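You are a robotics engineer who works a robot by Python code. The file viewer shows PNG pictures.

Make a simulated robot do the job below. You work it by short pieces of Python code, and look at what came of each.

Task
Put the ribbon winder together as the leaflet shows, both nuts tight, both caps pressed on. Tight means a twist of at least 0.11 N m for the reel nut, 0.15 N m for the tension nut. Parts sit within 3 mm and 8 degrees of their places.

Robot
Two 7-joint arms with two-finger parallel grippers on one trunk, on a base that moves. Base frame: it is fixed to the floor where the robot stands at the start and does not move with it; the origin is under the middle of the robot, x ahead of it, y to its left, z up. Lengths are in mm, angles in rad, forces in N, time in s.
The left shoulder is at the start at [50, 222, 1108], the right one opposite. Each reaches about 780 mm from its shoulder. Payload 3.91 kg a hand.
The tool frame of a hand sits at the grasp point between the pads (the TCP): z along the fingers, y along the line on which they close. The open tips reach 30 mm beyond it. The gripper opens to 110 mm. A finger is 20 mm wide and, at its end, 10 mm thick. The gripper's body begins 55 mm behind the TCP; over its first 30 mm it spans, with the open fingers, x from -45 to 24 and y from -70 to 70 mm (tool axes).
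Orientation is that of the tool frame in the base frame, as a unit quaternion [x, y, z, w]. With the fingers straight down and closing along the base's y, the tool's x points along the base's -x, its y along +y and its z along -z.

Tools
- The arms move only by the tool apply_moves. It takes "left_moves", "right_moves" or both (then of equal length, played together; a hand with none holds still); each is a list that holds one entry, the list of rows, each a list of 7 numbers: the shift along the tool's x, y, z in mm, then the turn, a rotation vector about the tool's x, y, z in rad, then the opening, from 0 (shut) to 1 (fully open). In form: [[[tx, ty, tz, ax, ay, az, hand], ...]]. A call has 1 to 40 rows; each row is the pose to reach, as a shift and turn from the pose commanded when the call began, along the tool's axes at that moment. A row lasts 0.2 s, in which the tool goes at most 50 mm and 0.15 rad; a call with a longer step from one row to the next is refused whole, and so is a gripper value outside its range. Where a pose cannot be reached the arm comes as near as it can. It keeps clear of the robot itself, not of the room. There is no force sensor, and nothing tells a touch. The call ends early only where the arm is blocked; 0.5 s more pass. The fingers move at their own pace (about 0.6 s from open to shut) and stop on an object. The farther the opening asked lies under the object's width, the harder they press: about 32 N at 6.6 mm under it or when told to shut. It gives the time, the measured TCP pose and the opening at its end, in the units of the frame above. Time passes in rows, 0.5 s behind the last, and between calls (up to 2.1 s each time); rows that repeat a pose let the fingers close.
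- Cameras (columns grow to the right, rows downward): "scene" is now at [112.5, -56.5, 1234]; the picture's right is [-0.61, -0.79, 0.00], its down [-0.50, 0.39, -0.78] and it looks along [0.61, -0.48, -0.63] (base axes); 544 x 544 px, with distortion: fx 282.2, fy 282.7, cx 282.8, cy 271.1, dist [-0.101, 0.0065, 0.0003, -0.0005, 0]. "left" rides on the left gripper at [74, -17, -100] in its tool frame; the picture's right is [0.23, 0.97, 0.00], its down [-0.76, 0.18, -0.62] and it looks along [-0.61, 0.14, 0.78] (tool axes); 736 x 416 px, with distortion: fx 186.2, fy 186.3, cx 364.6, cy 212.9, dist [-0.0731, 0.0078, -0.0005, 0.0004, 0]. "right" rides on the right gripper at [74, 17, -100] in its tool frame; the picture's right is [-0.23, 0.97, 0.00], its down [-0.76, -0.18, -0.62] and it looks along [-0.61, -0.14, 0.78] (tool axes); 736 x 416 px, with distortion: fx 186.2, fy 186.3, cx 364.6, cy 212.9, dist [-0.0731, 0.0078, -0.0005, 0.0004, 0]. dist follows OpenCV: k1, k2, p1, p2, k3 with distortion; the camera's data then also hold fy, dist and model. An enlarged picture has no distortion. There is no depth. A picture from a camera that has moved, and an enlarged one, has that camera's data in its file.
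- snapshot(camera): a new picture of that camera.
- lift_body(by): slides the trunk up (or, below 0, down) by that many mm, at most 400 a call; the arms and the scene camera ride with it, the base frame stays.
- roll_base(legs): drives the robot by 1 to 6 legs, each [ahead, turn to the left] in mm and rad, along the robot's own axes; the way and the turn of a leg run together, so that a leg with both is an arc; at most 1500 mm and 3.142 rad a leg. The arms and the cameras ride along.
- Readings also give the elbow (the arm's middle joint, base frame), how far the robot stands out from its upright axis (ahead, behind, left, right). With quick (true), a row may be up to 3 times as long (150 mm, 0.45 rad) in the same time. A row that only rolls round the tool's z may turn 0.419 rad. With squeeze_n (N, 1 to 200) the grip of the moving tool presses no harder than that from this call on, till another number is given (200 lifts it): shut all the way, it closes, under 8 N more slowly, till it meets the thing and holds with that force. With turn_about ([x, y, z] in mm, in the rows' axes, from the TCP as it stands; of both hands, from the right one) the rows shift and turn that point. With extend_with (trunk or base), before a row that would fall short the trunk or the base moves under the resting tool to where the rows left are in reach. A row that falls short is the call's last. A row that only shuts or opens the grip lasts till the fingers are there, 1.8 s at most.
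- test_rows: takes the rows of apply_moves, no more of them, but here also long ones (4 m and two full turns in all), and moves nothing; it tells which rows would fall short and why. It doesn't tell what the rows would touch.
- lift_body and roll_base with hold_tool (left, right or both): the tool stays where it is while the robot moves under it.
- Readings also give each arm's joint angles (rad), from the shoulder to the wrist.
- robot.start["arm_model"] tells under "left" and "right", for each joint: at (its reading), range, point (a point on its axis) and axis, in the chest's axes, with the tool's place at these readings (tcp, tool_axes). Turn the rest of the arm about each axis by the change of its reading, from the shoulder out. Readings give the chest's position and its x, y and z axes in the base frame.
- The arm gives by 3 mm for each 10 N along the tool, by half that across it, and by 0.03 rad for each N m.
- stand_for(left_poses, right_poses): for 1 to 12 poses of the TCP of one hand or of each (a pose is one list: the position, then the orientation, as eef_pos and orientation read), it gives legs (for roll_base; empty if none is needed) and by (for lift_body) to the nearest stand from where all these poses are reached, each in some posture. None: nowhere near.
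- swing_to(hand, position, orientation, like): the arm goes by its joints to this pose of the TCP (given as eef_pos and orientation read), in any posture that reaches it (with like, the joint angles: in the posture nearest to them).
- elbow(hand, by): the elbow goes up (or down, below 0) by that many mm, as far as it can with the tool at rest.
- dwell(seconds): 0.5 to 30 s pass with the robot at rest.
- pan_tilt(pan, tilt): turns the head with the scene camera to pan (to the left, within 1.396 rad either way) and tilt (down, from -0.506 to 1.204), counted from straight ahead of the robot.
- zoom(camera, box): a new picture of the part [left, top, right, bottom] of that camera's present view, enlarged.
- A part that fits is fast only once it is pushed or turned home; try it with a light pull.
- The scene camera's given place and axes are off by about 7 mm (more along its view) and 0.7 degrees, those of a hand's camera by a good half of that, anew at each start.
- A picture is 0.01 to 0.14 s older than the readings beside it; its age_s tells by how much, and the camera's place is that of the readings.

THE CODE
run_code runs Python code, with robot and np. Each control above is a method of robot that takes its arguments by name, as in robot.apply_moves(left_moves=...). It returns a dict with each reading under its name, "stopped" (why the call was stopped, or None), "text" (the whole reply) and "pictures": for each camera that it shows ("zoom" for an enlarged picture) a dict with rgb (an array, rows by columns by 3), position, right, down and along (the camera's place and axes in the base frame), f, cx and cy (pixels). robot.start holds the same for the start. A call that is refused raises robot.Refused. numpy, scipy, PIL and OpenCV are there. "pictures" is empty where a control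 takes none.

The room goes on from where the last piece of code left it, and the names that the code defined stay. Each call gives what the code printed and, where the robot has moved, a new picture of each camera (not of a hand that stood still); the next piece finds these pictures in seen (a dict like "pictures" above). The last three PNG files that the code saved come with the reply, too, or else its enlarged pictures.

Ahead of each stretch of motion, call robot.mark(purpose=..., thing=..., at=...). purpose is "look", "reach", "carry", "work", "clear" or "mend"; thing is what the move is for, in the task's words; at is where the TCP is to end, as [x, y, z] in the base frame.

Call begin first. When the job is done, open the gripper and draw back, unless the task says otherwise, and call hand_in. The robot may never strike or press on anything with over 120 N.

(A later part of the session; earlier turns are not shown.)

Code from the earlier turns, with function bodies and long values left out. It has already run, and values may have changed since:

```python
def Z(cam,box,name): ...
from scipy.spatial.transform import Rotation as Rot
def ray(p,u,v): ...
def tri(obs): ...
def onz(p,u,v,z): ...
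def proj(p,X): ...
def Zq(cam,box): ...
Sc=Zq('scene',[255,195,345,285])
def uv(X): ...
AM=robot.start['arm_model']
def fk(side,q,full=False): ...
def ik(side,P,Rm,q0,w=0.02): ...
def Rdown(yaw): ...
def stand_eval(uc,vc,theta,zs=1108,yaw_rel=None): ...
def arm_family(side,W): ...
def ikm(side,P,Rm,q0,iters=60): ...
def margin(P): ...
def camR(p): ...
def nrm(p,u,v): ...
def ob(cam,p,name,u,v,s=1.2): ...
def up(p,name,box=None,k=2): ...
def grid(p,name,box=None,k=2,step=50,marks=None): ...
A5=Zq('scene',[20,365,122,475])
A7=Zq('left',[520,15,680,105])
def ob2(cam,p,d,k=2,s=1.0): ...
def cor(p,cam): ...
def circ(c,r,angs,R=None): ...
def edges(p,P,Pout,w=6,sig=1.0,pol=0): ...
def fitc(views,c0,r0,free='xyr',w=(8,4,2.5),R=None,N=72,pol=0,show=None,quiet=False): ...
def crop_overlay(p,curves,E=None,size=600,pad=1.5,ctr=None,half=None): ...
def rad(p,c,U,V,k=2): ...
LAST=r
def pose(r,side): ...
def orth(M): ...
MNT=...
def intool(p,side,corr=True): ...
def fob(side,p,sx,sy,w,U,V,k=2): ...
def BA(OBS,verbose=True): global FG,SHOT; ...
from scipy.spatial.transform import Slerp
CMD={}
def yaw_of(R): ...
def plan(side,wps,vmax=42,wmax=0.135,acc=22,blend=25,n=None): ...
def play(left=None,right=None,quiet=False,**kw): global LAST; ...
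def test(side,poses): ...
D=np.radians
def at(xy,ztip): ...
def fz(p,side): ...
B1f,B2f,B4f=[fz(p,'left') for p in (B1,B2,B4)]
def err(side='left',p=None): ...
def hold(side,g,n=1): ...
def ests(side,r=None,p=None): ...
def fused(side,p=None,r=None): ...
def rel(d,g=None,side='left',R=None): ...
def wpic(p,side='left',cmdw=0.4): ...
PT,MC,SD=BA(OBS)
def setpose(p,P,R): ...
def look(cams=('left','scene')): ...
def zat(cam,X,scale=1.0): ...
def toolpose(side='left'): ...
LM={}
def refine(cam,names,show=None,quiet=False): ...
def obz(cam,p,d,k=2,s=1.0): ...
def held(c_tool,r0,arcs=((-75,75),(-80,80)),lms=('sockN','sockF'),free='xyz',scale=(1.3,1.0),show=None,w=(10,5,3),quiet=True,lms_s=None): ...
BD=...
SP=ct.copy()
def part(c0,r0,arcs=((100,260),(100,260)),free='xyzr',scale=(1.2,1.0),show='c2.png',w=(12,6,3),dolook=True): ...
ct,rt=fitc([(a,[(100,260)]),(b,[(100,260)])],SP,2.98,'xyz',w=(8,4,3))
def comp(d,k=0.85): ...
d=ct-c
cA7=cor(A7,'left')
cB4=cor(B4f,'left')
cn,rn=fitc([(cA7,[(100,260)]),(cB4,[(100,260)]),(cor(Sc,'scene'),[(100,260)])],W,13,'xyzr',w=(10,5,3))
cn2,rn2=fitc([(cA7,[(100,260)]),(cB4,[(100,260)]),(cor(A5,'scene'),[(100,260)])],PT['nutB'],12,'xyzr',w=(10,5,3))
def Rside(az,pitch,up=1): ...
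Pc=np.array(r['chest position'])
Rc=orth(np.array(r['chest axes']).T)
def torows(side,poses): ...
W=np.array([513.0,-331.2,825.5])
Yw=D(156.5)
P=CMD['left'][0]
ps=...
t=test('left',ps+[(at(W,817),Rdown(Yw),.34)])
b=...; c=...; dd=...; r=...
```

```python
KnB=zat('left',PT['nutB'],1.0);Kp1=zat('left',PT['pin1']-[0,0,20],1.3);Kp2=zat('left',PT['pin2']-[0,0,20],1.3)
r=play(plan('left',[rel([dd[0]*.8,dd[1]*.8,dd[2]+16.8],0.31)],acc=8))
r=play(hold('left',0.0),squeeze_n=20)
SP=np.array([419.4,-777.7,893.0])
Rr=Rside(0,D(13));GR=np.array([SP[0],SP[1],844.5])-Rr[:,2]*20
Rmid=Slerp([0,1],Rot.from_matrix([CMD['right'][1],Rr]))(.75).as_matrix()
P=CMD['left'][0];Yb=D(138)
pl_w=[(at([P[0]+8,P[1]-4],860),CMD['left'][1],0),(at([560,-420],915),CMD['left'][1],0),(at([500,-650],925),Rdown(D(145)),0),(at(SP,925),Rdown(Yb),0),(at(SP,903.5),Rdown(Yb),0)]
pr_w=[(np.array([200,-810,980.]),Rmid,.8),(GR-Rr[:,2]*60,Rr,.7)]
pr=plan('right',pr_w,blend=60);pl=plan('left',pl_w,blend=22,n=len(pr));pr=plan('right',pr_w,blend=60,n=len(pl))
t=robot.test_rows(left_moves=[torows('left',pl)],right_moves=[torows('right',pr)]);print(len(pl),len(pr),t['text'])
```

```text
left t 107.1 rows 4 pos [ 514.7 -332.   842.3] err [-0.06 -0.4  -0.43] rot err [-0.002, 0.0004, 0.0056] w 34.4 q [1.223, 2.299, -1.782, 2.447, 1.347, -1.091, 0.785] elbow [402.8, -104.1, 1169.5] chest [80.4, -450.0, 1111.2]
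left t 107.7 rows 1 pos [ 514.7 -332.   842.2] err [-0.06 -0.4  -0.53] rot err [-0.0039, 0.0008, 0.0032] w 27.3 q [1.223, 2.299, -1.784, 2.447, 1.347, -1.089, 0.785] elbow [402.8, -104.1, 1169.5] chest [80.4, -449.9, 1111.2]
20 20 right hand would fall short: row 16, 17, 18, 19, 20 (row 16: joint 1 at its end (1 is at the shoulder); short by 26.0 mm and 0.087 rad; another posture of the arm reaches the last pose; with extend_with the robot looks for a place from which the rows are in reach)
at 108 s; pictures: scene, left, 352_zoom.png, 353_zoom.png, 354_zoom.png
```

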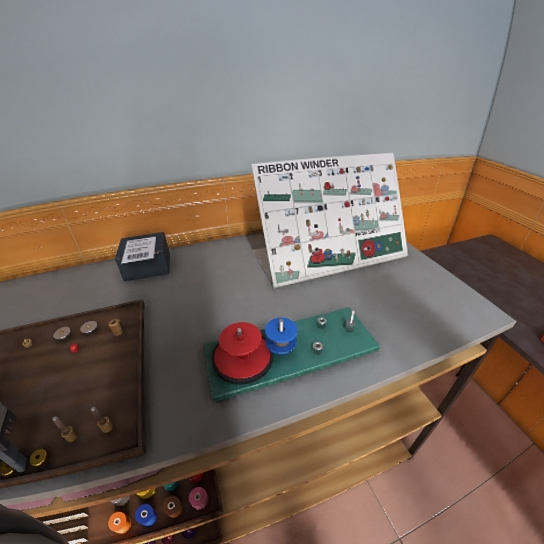

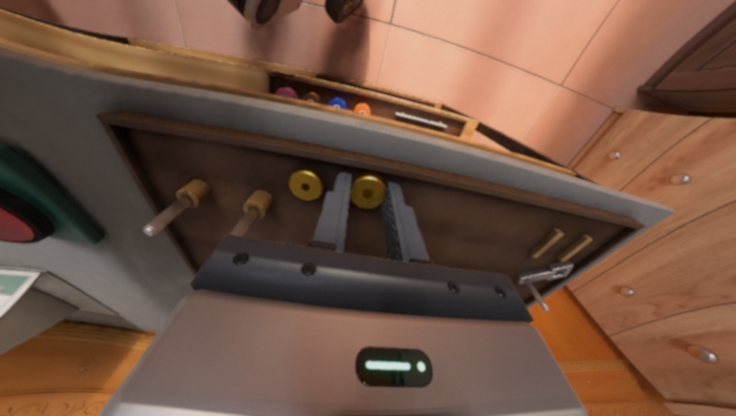

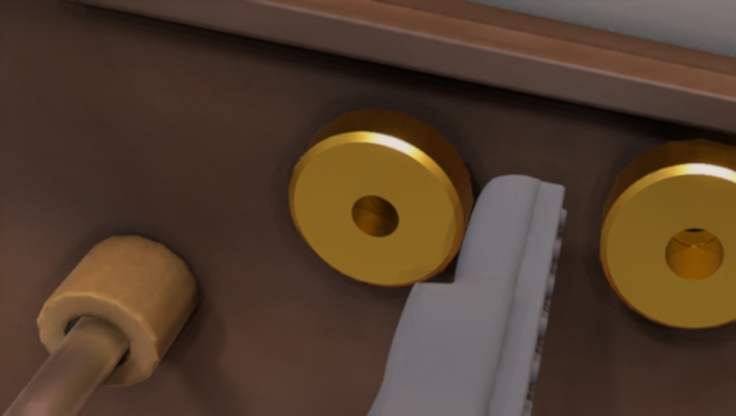

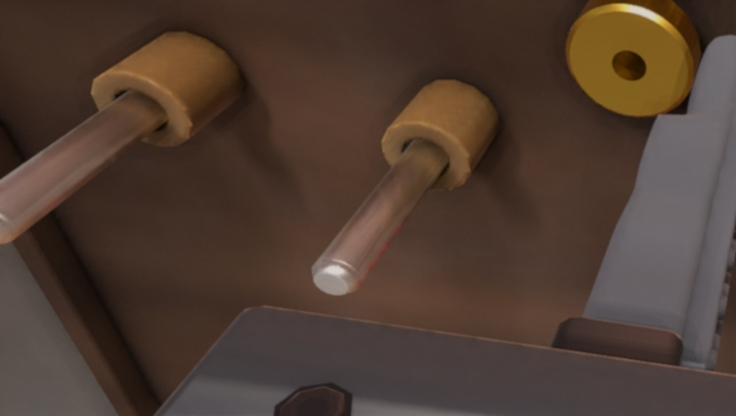

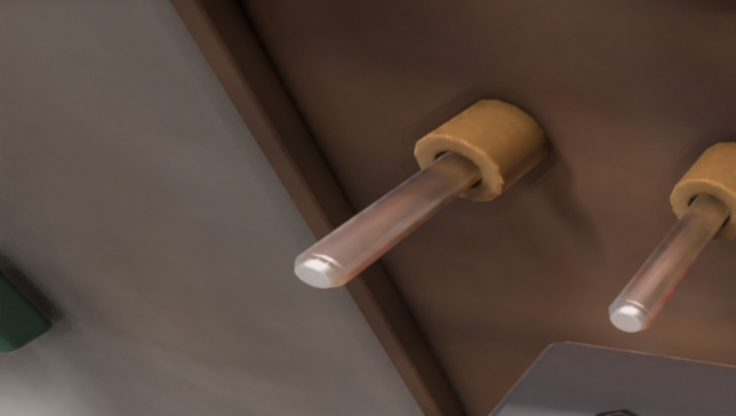

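```python
Pc=np.array(LAST['chest position']);Rc=orth(np.array(LAST['chest axes']).T)
rgR=np.array(AM['right']['range'])
def family(side,T,Rw,n=60,seed=0):
    rng=np.random.default_rng(seed);rg=np.array(AM[side]['range']);out=[]
    for i in range(n):
        q,e,a=ik(side,Rc.T@(T-Pc),Rc.T@Rw,rng.uniform(rg[:,0],rg[:,1]),w=1e-4)
        if e<.5 and a<.005:
            out.append((q,Pc+Rc@fk(side,q,True)[2][3],np.minimum(q-rg[:,0],rg[:,1]-q).min()))
    return out
F=family('right',GR,Rr)
q0=np.array(LAST['right_joint angles']);print(q0)
for q,el,m in sorted(F,key=lambda x:x[1][2]):
    if m>.15: print(q,el.round(0),round(m,2))
```

```text
[ 0.04  2.13  0.58  2.06 -0.78  1.77 -2.41]
[ 0.14 -0.03 -0.53  1.75  0.78 -0.72  2.43] [ -34. -650.  820.] 0.37
[ 0.1  -0.11 -0.46  1.75 -2.36  0.78 -0.8 ] [ -22. -629.  820.] 0.29
[ 0.15 -0.01 -0.54  1.75 -2.36  0.71 -0.69] [ -36. -655.  820.] 0.39
[ 0.09 -0.13 -0.44  1.75  0.78 -0.8   2.31] [ -18. -623.  820.] 0.27
[ 0.09 -0.14 -0.43  1.75  0.78 -0.81  2.3 ] [ -16. -620.  820.] 0.26
[ 0.2   0.05 -0.62  1.75 -2.37  0.65 -0.59] [ -46. -676.  822.] 0.46
[ 0.26  0.13 -0.7   1.75 -2.39  0.58 -0.47] [ -56. -700.  828.] 0.47
[ 0.27  0.14 -0.72  1.75 -2.39  0.57 -0.45] [ -57. -704.  829.] 0.47
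[ 0.3   0.18 -0.77  1.75 -2.41  0.53 -0.38] [ -61. -716.  833.] 0.45
[ 0.33  0.21 -0.81  1.75 -2.44  0.5  -0.3 ] [ -64. -728.  838.] 0.42
[ 0.47  0.31 -0.99  1.75 -2.58  0.4   0.01] [ -72. -768.  858.] 0.28
[ 0.47  0.32 -1.    1.75 -2.59  0.4   0.02] [ -72. -770.  860.] 0.27
[ 0.52  0.34 -1.05  1.75 -2.66  0.37  0.14] [ -73. -781.  867.] 0.2
[ 0.53  0.35 -1.07  1.75 -2.68  0.37  0.17] [ -73. -784.  869.] 0.18
[ 0.69  0.41 -1.28  1.75  0.13 -0.32 -2.47] [ -71. -820.  899.] 0.53
[ 0.87  0.44 -1.49  1.75 -0.25 -0.33 -1.93] [ -62. -849.  934.] 0.76
[ 0.94  0.44 -1.57  1.75 -0.37 -0.35 -1.75] [ -57. -858.  947.] 0.76
[ 0.95  0.44 -1.59  1.75 -0.39 -0.35 -1.72] [ -56. -859.  950.] 0.76
[ 0.98  0.44 -1.62  1.75  2.71  0.36  1.48] [ -54. -862.  955.] 0.15
[ 1.06  0.44 -1.72  1.75  2.6   0.4   1.67] [ -46. -872.  973.] 0.26
[ 1.08  0.43 -1.75  1.75  2.57  0.41  1.72] [ -43. -874.  978.] 0.29
[ 1.1   0.43 -1.77  1.75  2.55  0.42  1.76] [ -41. -876.  982.] 0.31
[ 1.24  0.39 -1.94  1.75  2.44  0.5   2.01] [ -24. -886. 1013.] 0.42
[ 1.27  0.38 -1.97  1.75 -0.72 -0.52 -1.09] [ -20. -887. 1019.] 0.59
[ 1.47  0.27 -2.23  1.75 -0.78 -0.67 -0.8 ] [  16. -889. 1069.] 0.34
at 108 s; pictures: none, as the robot has not moved
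```

```python
T1=np.array([215,-790,925.])
for qq in ([1.2,0.4,-1.9,1.75,-0.68,-0.48,-1.2],[0.2,0.05,-0.62,1.75,-2.37,0.65,-0.59]):
    q1,e,a_=ik('right',Rc.T@(T1-Pc),Rc.T@Rr,np.array(qq));print(q1,e,a_)
    for s in np.linspace(0,1,9):
        p,R,pts,_=fk('right',q0+(q1-q0)*s,True);print('  ',(Pc+Rc@p).round(0),uv(Pc+Rc@(p+R[:,2]*27)).round(0),(Pc+Rc@pts[3]).round(0))
```

```text
[ 1.32  1.13 -1.94  2.38 -0.75 -0.34 -1.26] 0.00020325498546919221 9.905265440273002e-08
   [ -22. -840. 1159.] [ 314. -780.] [-287. -749. 1278.]
   [  -9. -862. 1118.] [ 341. -789.] [-313. -746. 1241.]
   [  15. -877. 1082.] [ 375. -790.] [-330. -749. 1201.]
   [  50. -885. 1050.] [ 415. -780.] [-335. -759. 1161.]
   [  91. -883. 1024.] [ 455. -761.] [-330. -775. 1124.]
   [ 134. -870. 1001.] [ 492. -732.] [-315. -796. 1094.]
   [ 173. -847.  979.] [ 520. -696.] [-291. -819. 1074.]
   [ 202. -819.  954.] [ 536. -658.] [-263. -843. 1065.]
   [ 215. -790.  925.] [ 536. -628.] [-231. -865. 1068.]
[-0.12  0.5  -0.24  2.38 -2.05  0.83 -0.51] 0.0002209339955385549 1.488642652050316e-07
   [ -22. -840. 1159.] [ 314. -780.] [-287. -749. 1278.]
   [ -23. -874. 1109.] [ 331. -809.] [-308. -769. 1223.]
   [ -13. -895. 1054.] [ 352. -823.] [-321. -780. 1163.]
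   [   6. -903. 1000.] [ 376. -820.] [-324. -783. 1100.]
   [  37. -897.  952.] [ 405. -800.] [-318. -777. 1038.]
   [  77. -879.  917.] [ 437. -767.] [-302. -762.  979.]
   [ 123. -853.  899.] [ 472. -723.] [-277. -738.  926.]
   [ 171. -822.  901.] [ 506. -675.] [-244. -708.  881.]
   [ 215. -790.  925.] [ 536. -628.] [-205. -673.  847.]
at 108 s; pictures: none, as the robot has not moved
```

```python
robot.mark(purpose='carry',thing='reel nut onto the spindle',at=at(SP,876).tolist())
r=play(plan('left',pl_w,blend=22))
robot.mark(purpose='reach',thing='reel, to hold it while the reel nut is tightened',at=GR.tolist())
r=robot.swing_to(hand='right',position=T1.tolist(),orientation=Rot.from_matrix(Rr).as_quat().tolist(),like=[1.32,1.13,-1.94,2.38,-0.75,-0.34,-1.26]);LAST=r
print(r['text'])
CMD['right']=[T1.copy(),Rr.copy(),1.0]
pr=plan('right',[(GR-Rr[:,2]*55,Rr,.7)])
t=test('right',pr+[(GR-Rr[:,2]*25,Rr,.7),(GR,Rr,.7)])
if 'every row' in t['text'] and not r['stopped']:
    r=play(right=pr)
```

```text
left t 111.3 rows 16 pos [ 416.7 -777.2  931.8] err [-2.7   0.5   1.55] rot err [0.0012, -0.0026, 0.001] w 27.2 q [1.398, 0.536, -1.304, 1.674, 1.438, -1.763, 1.388] elbow [549.5, -527.5, 1066.1] chest [79.5, -448.3, 1109.5]
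t: 115.9
left_eef_pos: [417.1, -776.8, 932.2]
left_orientation: [0.358, 0.934, 0.001, 0.001]
left_width: 27.2
left_joint angles: [1.408, 0.539, -1.316, 1.676, 1.447, -1.754, 1.388]
left_elbow: [545.1, -526.1, 1072.9]
right_eef_pos: [215.3, -790.6, 924.8]
right_orientation: [0.781, 0.002, 0.624, 0.0]
right_width: 110.1
right_joint angles: [1.262, 1.138, -1.876, 2.374, -0.712, -0.316, -1.311]
right_elbow: [-234.4, -862.7, 1063.5]
trunk travel left (down, up): [-350.0, 132.0]
robot x, y, heading: [83.2, -445.5, -1.01]
stands out: [505.0, 293.0, 425.0, 546.0]
chest position: [79.6, -448.4, 1109.5]
chest axes: [[0.5284, -0.849, 0.0], [0.849, 0.5284, 0.0], [0.0, 0.0, 1.0]]
head pan, tilt: [0.248, 0.62]
8 every row is in reach
right t 117.7 rows 6 pos [ 347.  -778.3  861.1] err [ 0.68 -0.6  -0.27] rot err [0.0, -0.0015, 0.0] w 77.3 q [1.175, 0.588, -1.864, 1.95, -0.665, -0.475, -1.293] elbow [-84.0, -889.6, 1005.0] chest [79.5, -449.1, 1108.1]
at 118 s; pictures: scene, right, left
```

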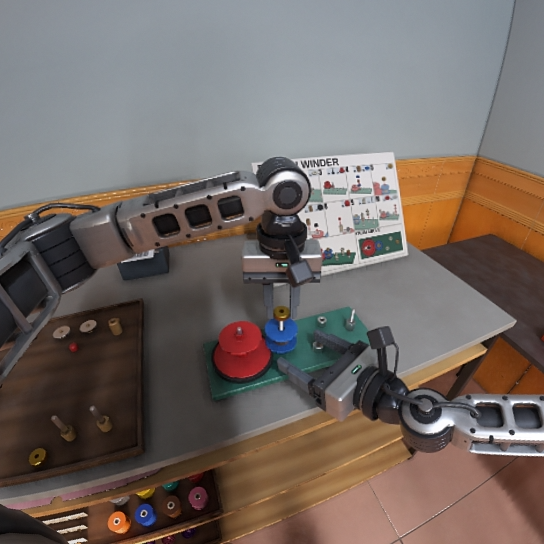

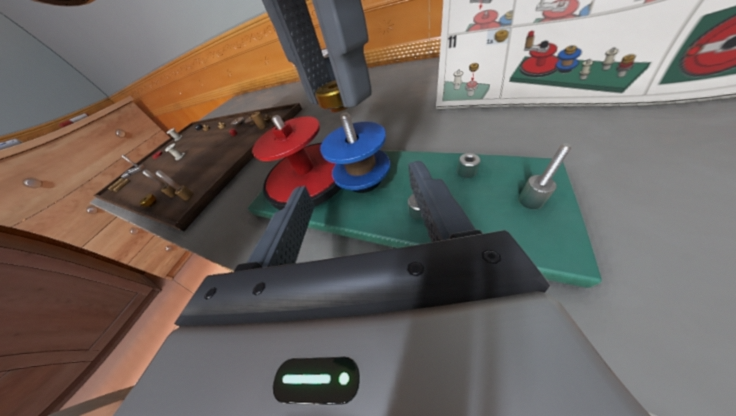

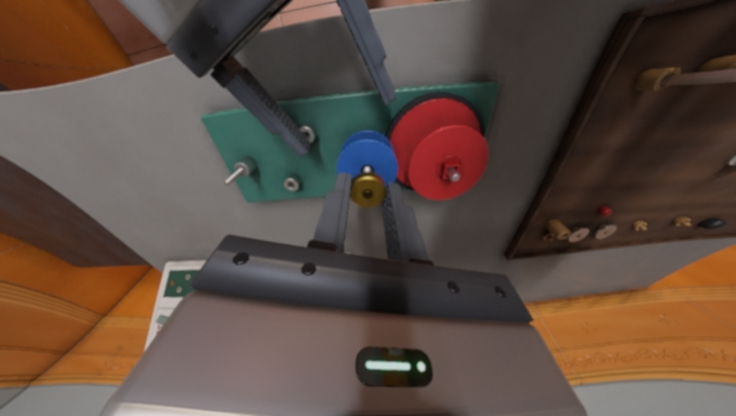

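```python
LM['disc2']=(np.array([419.52,-777.63,871.07]),28.88,[(100,150),(210,260)])
look(('left','scene','right'))
for cam in ('left','scene','right'): refine(cam,['sockF','disc2'])
P,R=toolpose();print('left',P-CMD['left'][0],'right',toolpose('right')[0]-CMD['right'][0])
c0=P+R@[0,0,17]
a,b,e=zat('left',c0+[0,0,-10]),zat('scene',c0),zat('right',c0+[0,0,-18],1.2)
up(a,'a2.png');up(b,'b2.png',[130,150,410,430],4);up(e,'c2.png')
```

```text
left shift [-0.47  1.    0.52] mrad [-0.74  0.36 -2.28] res [-0.    0.53  0.02 -1.65]
scene shift [0.21 0.13 0.35] mrad [-0.14  0.17  0.5 ] res [ 0.05  0.08 -0.05 -0.09]
right shift [ 2.11  0.4  -0.02] mrad [ 0.18 -1.16  3.66] res [-0.07  0.32  0.07 -2.83]
left [-1.84  1.68  1.92] right [ 2.64  0.75 -0.96]
at 118 s; pictures: a2.png, b2.png, c2.png
```

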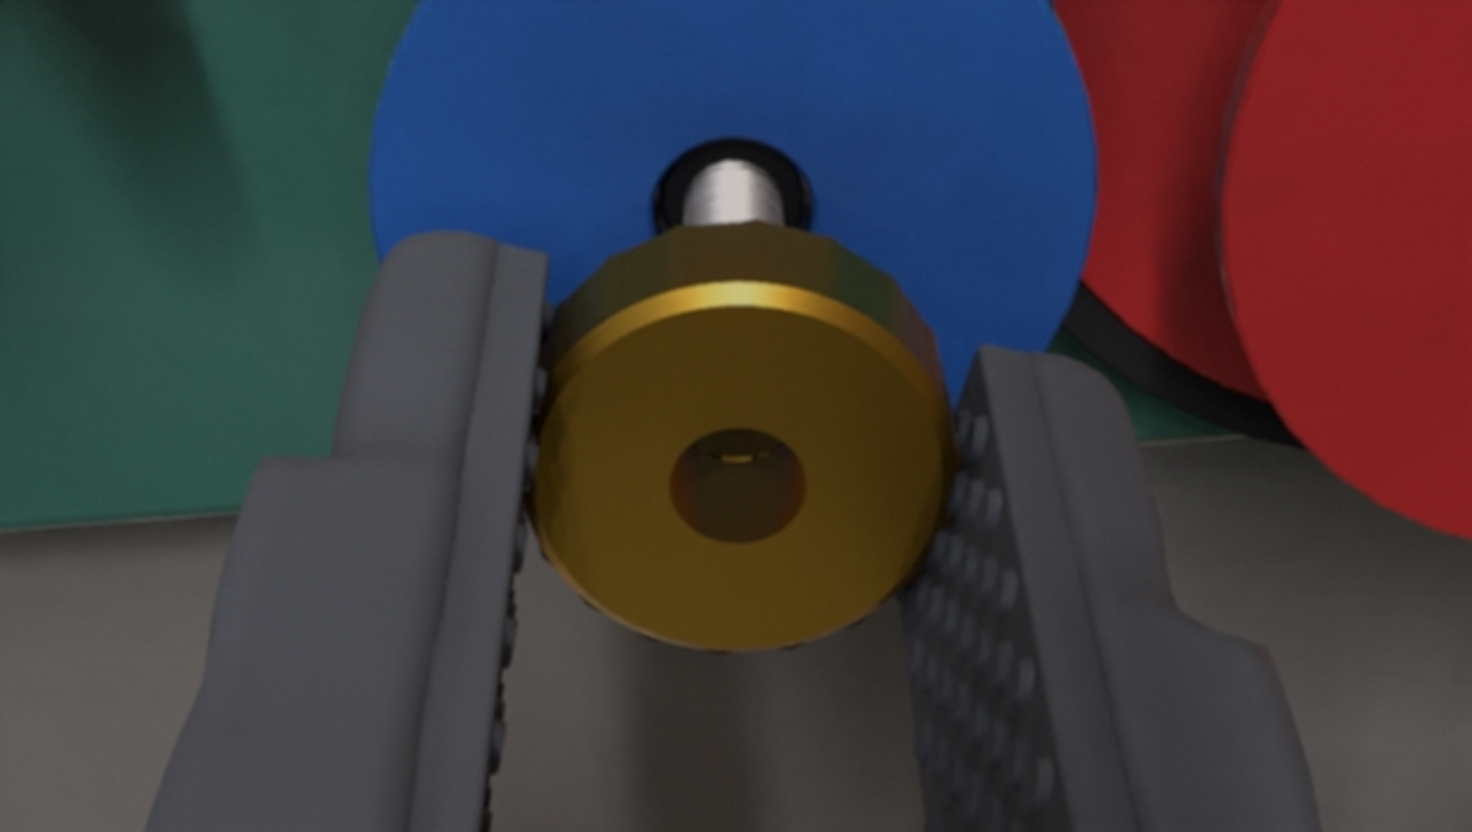

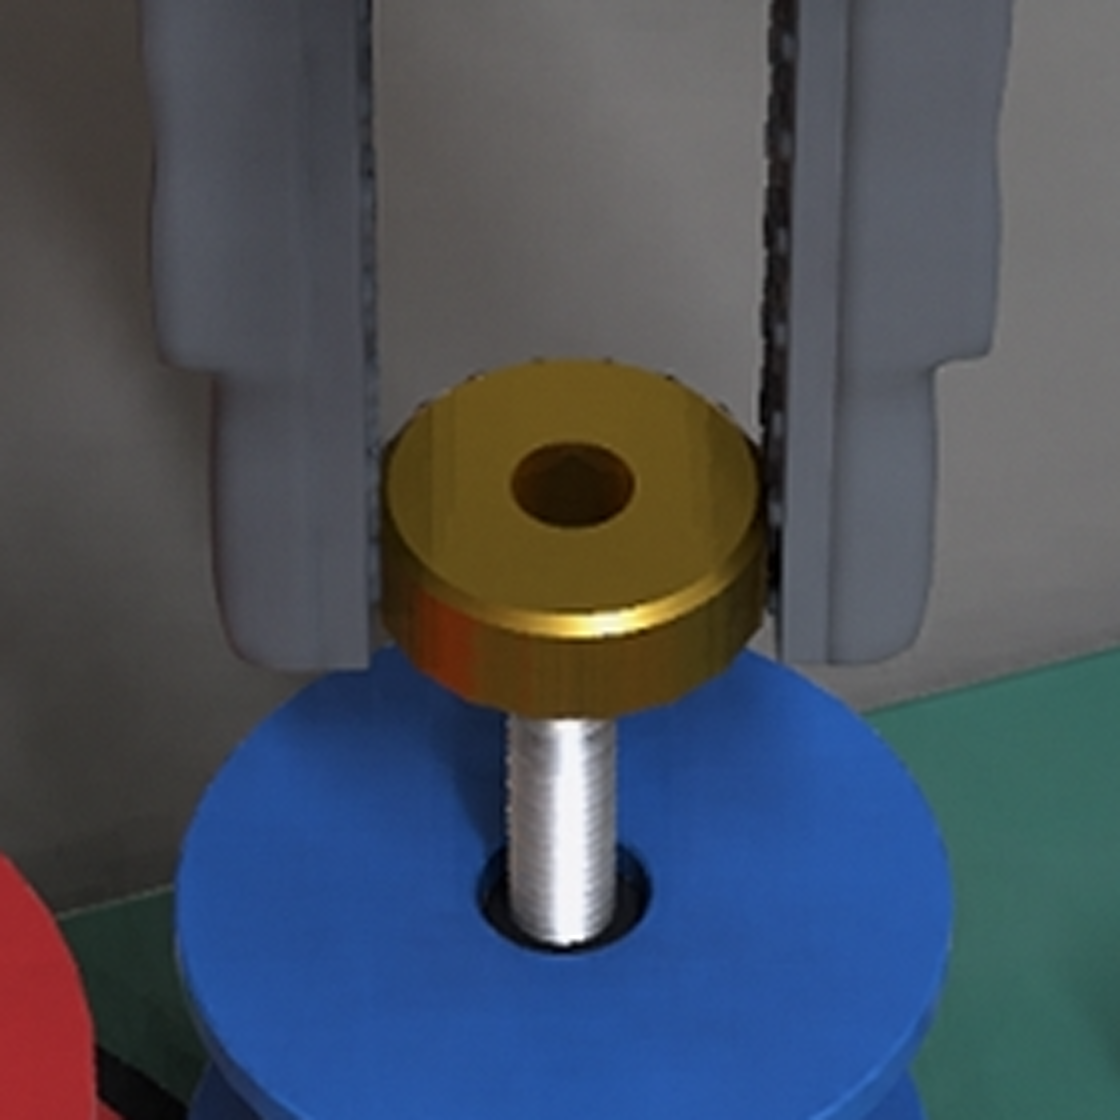

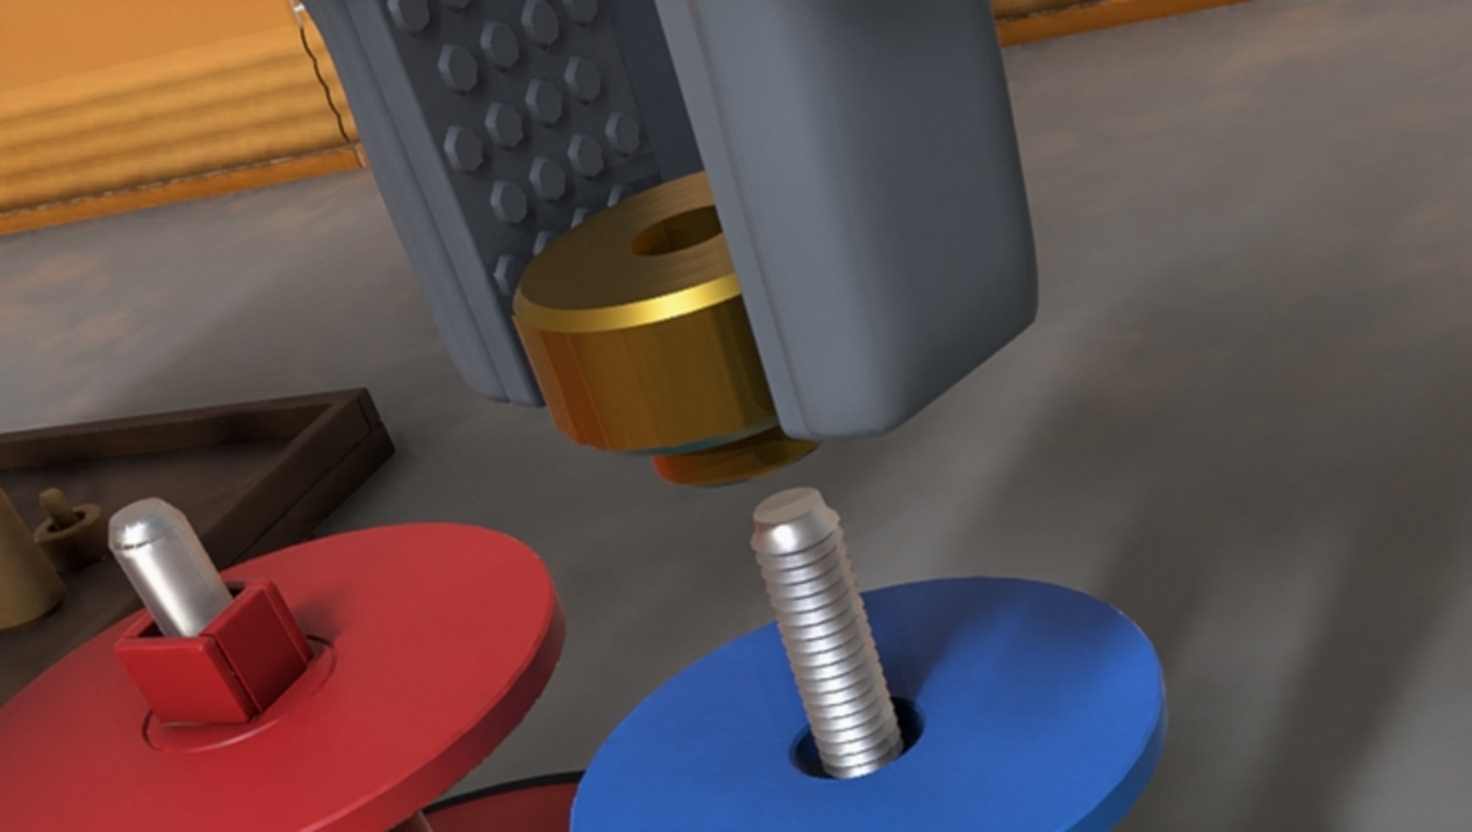

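```python
D2=np.array([419.52,-777.63,871.0])
LM['hole2']=(D2,6.45,[(-110,110)]);LM['disc2f']=(D2,28.88,[(100,165),(195,260)]);LM['tip']=(SP+[0.1,0.1,0],2.98,[(100,260)])
look(('left','scene','right'))
refine('scene',['sockF','hole2'],show='a2.png');refine('left',['sockF','hole2'],show='b2.png');refine('right',['sockF','disc2f','tip'],show='c2.png')
P,R=toolpose();print('left',P-CMD['left'][0],'right',toolpose('right')[0]-CMD['right'][0])
c0=P+R@[0,0,17]
a,b,e=zat('left',c0+[0,0,-10]),zat('scene',c0),zat('right',c0+[0,0,-18],1.2)
cn,rn=fitc([(a,[(-60,60),(120,240)]),(b,[(-60,60),(120,240)]),(e,[(-170,-110),(-50,10)])],c0,13.03,'xyz',w=(12,6,3))
ch,rh=fitc([(a,None),(b,None)],cn,4.3,'xyzr',w=(6,3))
print(R.T@(cn-P),'diff',SP-cn)
```

```text
scene shift [-0.    0.19  0.08] mrad [ 0.13 -0.05 -0.17] res [ 0.02 -0.03 -0.02  0.03]
left shift [ 0.66 -0.48 -0.41] mrad [0.13 0.04 0.5 ] res [ 0.02 -0.07 -0.03  0.09]
right shift [0.15 0.46 0.58] mrad [ 0.3   0.55 -0.75] res [ 0.04 -0.03  0.39 -3.24 -2.26  2.2 ]
left [-0.79  0.21  0.93] right [ 0.67  0.63 -0.41]
fit [ 417.63 -776.64  914.04] r 13.03 medres 0.27 n 113
fit [ 417.54 -776.61  914.08] r 4.36 medres 0.05 n 144
[ 1.3  -0.06 17.14] diff [  1.77  -1.06 -21.04]
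at 118 s; pictures: a2.png, b2.png, c2.png
```

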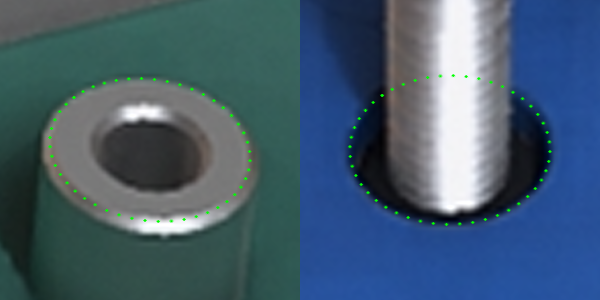

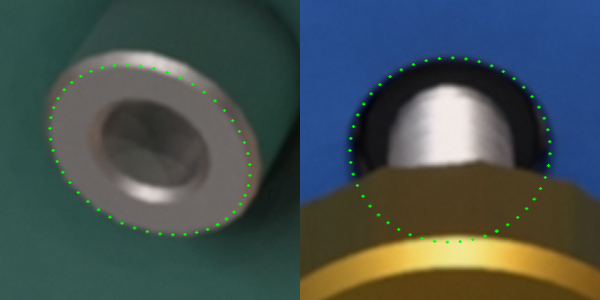

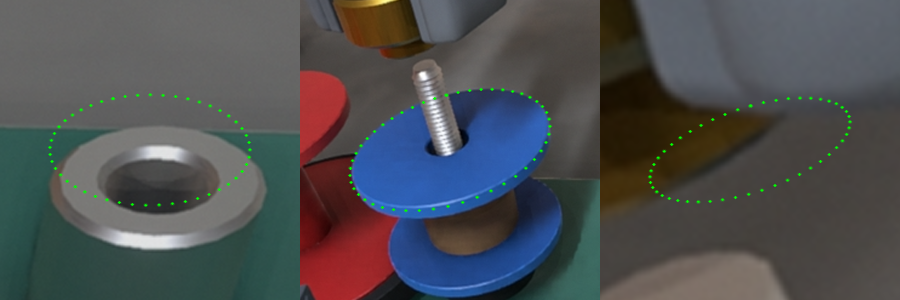

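```python
look(('right',))
e=zat('right',SP-[0,0,25],1.9);e2=zat('right',PT['sockF']+[-20,-15,10],1.6)
A=np.linspace(0,6.283,61)
grid(e,'a2.png',marks=np.vstack([proj(e,circ(SP,2.98,A[::4])),proj(e,circ(D2,28.88,A)),proj(e,PT['ax1']),proj(e,circ([SP[0],SP[1],841],28.88,A))])-.5)
grid(e2,'b2.png',marks=np.vstack([proj(e2,circ(PT['sockF'],8.3,A[::2])),proj(e2,PT['stud'])])-.5)
print(toolpose('right')[0]-CMD['right'][0])
```

```text
[ 0.49  0.23 -1.  ]
at 118 s; pictures: a2.png, b2.png
```

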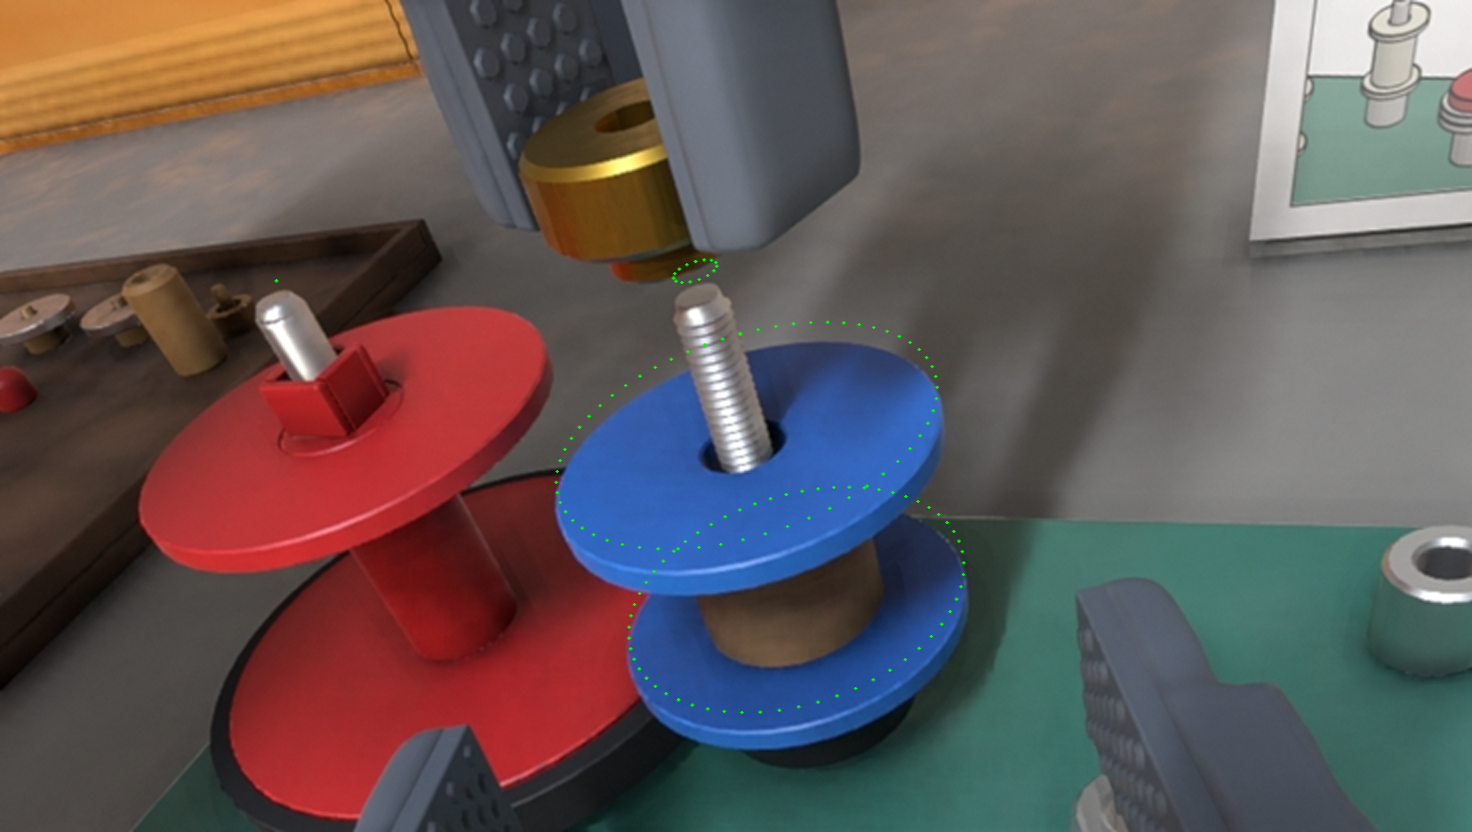

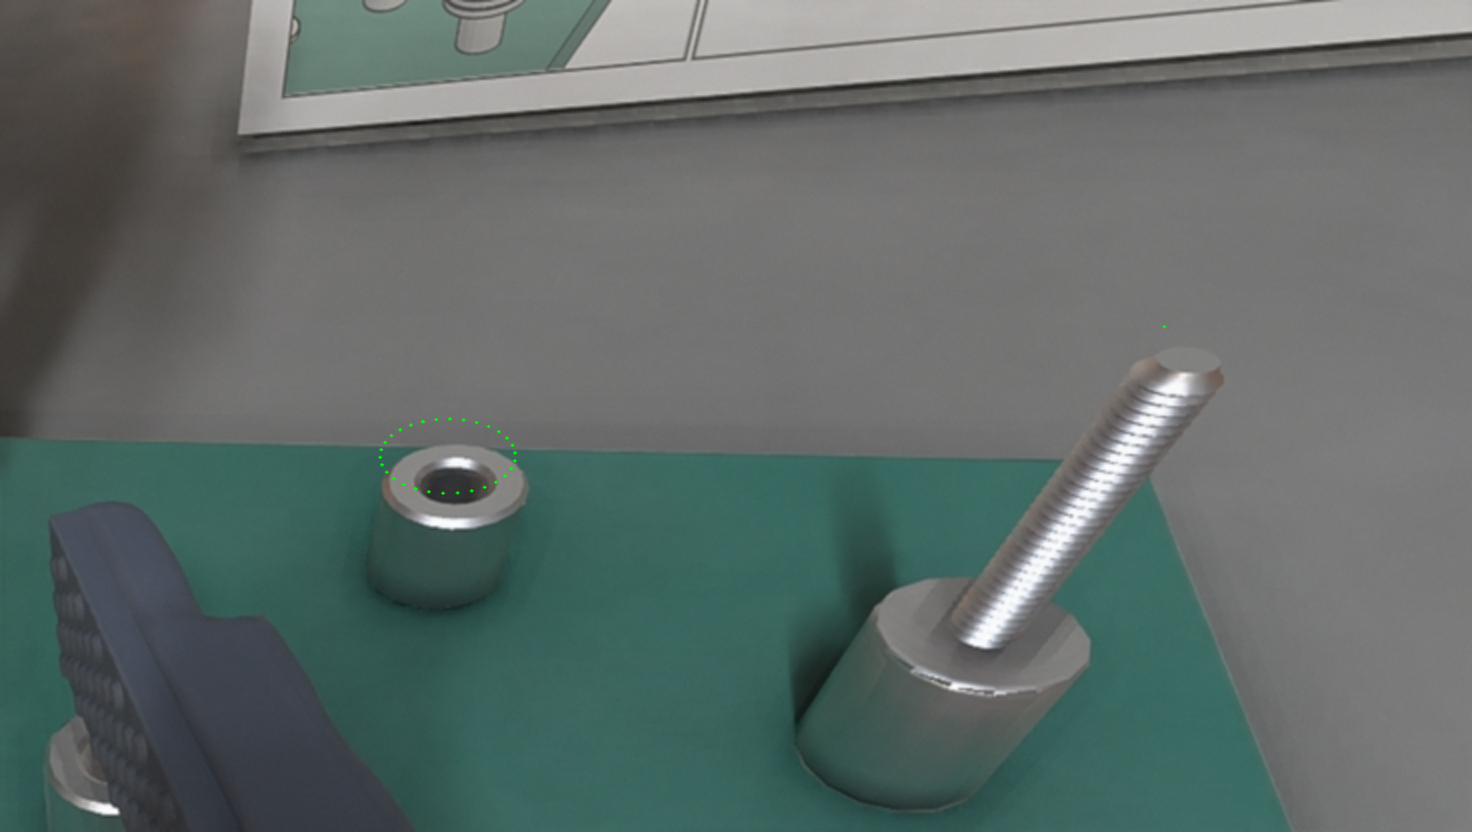

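```python
def wpic(p,side='left',cmdw=0.4):
    P,R=fused(side,p);P=P*(1-cmdw)+CMD[side][0]*cmdw+3.25*(R[:,2]+[0,0,1])
    t,Rm=MNT[side];q={k:v for k,v in p.items() if k!='_g'};q['position']=P+R@t;q['right'],q['down'],q['along']=(R@Rm).T
    raw=dict(q);q=cor(q,side);q['tool']=(P,R);q['raw']=raw;return q
look(('right',))
LM['studtip']=(PT['stud'].copy(),2.1,[(100,260)])
refine('right',['sockF','disc2f','tip'],show='c2.png')
e=zat('right',SP-[0,0,25],1.9)
print(toolpose('right')[0]-CMD['right'][0])
cl,_=fitc([(e,[(-110,-75),(75,110)])],[SP[0],SP[1],841],28.88,'z',w=(6,3))
cl2,_=fitc([(e,[(-30,60)])],[SP[0],SP[1],837],28.88,'z',w=(4,3))
grid(e,'a2.png',marks=np.vstack([proj(e,circ(SP,2.98,A[::4])),proj(e,circ(D2,28.88,A)),proj(e,PT['ax1']),proj(e,circ(cl,28.88,A)),proj(e,circ(cn,13.03,A))])-.5)
```

```text
right shift [ 0.86 -0.17 -1.28] mrad [-0.12  0.31 -1.08] res [-0.04 -0.12  0.29  0.32 -0.15 -0.08]
[4.51 0.04 0.23]
fit [ 419.4  -777.7   841.46] r 28.88 medres 0.01 n 16
fit [ 419.4  -777.7   838.17] r 28.88 medres 0.21 n 19
at 118 s; pictures: c2.png, a2.png
```

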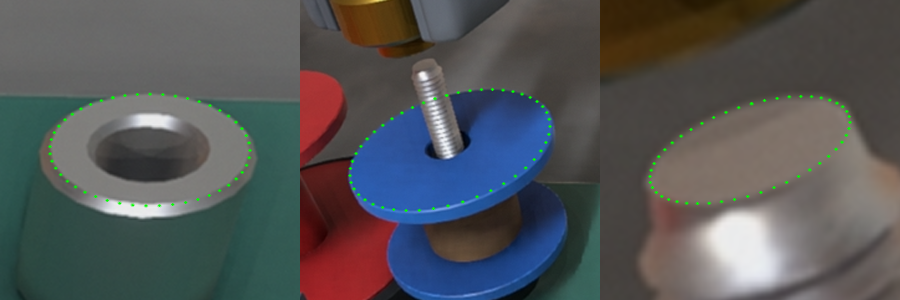

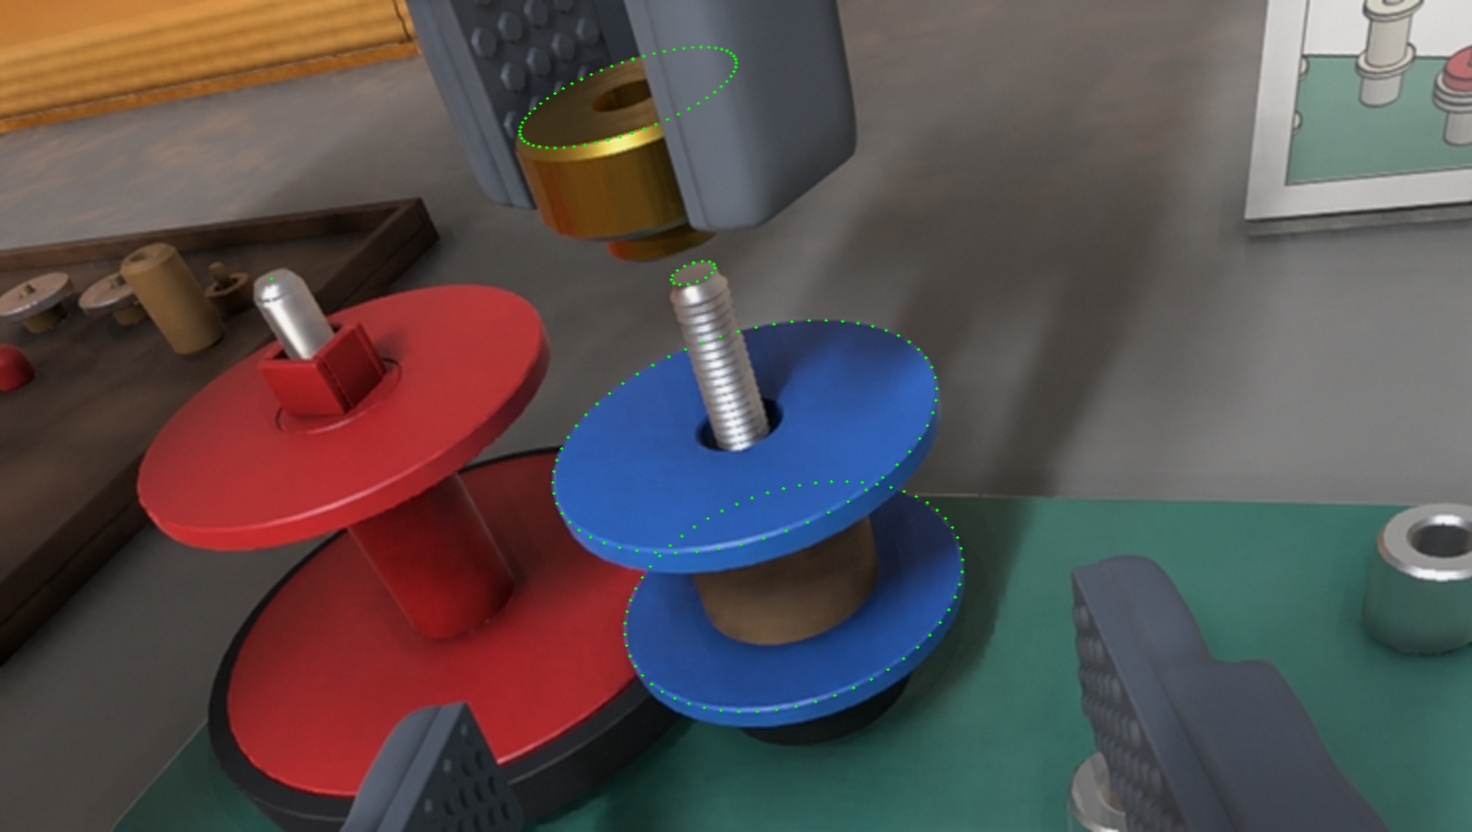

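```python
GRc=np.array([SP[0],SP[1],846.0])-Rr[:,2]*20-[4.5,0,0.2]
d=SP-cn
pr=plan('right',[(GRc,Rr,.62)],vmax=18,acc=8)
pl=plan('left',[rel([d[0]*.85,d[1]*.85,-4.3])],acc=5,n=len(pr))
r=play(pl,pr)
def nutmeas(zt=17.1,lm_l=('sockF','hole2'),lm_s=('sockF','hole2'),quiet=True):
    look(('left','scene','right'))
    refine('scene',lm_s,quiet=quiet);refine('left',lm_l,quiet=quiet);refine('right',['sockF','disc2f'],quiet=quiet)
    P,R=toolpose();c0=P+R@[1,0,zt]
    a,b,e=zat('left',c0+[0,0,-10]),zat('scene',c0),zat('right',[SP[0],SP[1],880],1.5)
    cn,rn=fitc([(a,None),(b,None)],c0,4.36,'xyz',w=(12,6,3))
    print('left',P-CMD['left'][0],'right',toolpose('right')[0]-CMD['right'][0],'nut in tool',R.T@(cn-P),'diff',SP-cn)
    return cn,a,b,e
cn,a,b,e=nutmeas(quiet=False)
grid(e,'a2.png',marks=np.vstack([proj(e,circ(SP,2.98,A[::4])),proj(e,circ(D2,28.88,A)),proj(e,circ(cn,13.03,A))])-.5)
up(b,'b2.png');up(a,'c2.png')
```

```text
left t 119.2 rows 6 pos [ 421.1 -779.2  926.1] err [ 0.19 -0.6   0.15] rot err [-0.0007, -0.0019, 0.001] w 27.2 q [1.401, 0.539, -1.319, 1.662, 1.438, -1.745, 1.372] elbow [549.3, -524.0, 1070.2] chest [79.5, -449.1, 1108.1]
right t 119.2 rows 6 pos [ 394.9 -777.3  848.7] err [-0.51  0.4  -1.6 ] rot err [0.0003, -0.0015, 0.0028] w 68.5 q [1.161, 0.435, -1.834, 1.77, -0.642, -0.443, -1.278] elbow [-37.7, -884.1, 992.3] chest [79.5, -449.1, 1108.1]
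scene shift [-0.05  0.19  0.07] mrad [ 0.22 -0.06 -0.31] res [ 0.01 -0.06 -0.02  0.06]
left shift [ 0.64 -0.17 -0.45] mrad [0.27 0.04 0.71] res [ 0.02 -0.1  -0.01  0.12]
right shift [ 0.54 -0.65  0.13] mrad [ 0.12  0.25 -0.72] res [ 0.01 -0.08  0.    0.09]
fit [ 420.73 -778.73  908.48] r 4.36 medres 0.01 n 144
left [ 0.94 -0.94 -0.5 ] right [ 3.4  -0.5   1.06] nut in tool [ 1.39 -0.16 16.97] diff [ -1.33   1.03 -15.48]
at 119 s; pictures: scene, right, left, a2.png, b2.png, c2.png
```

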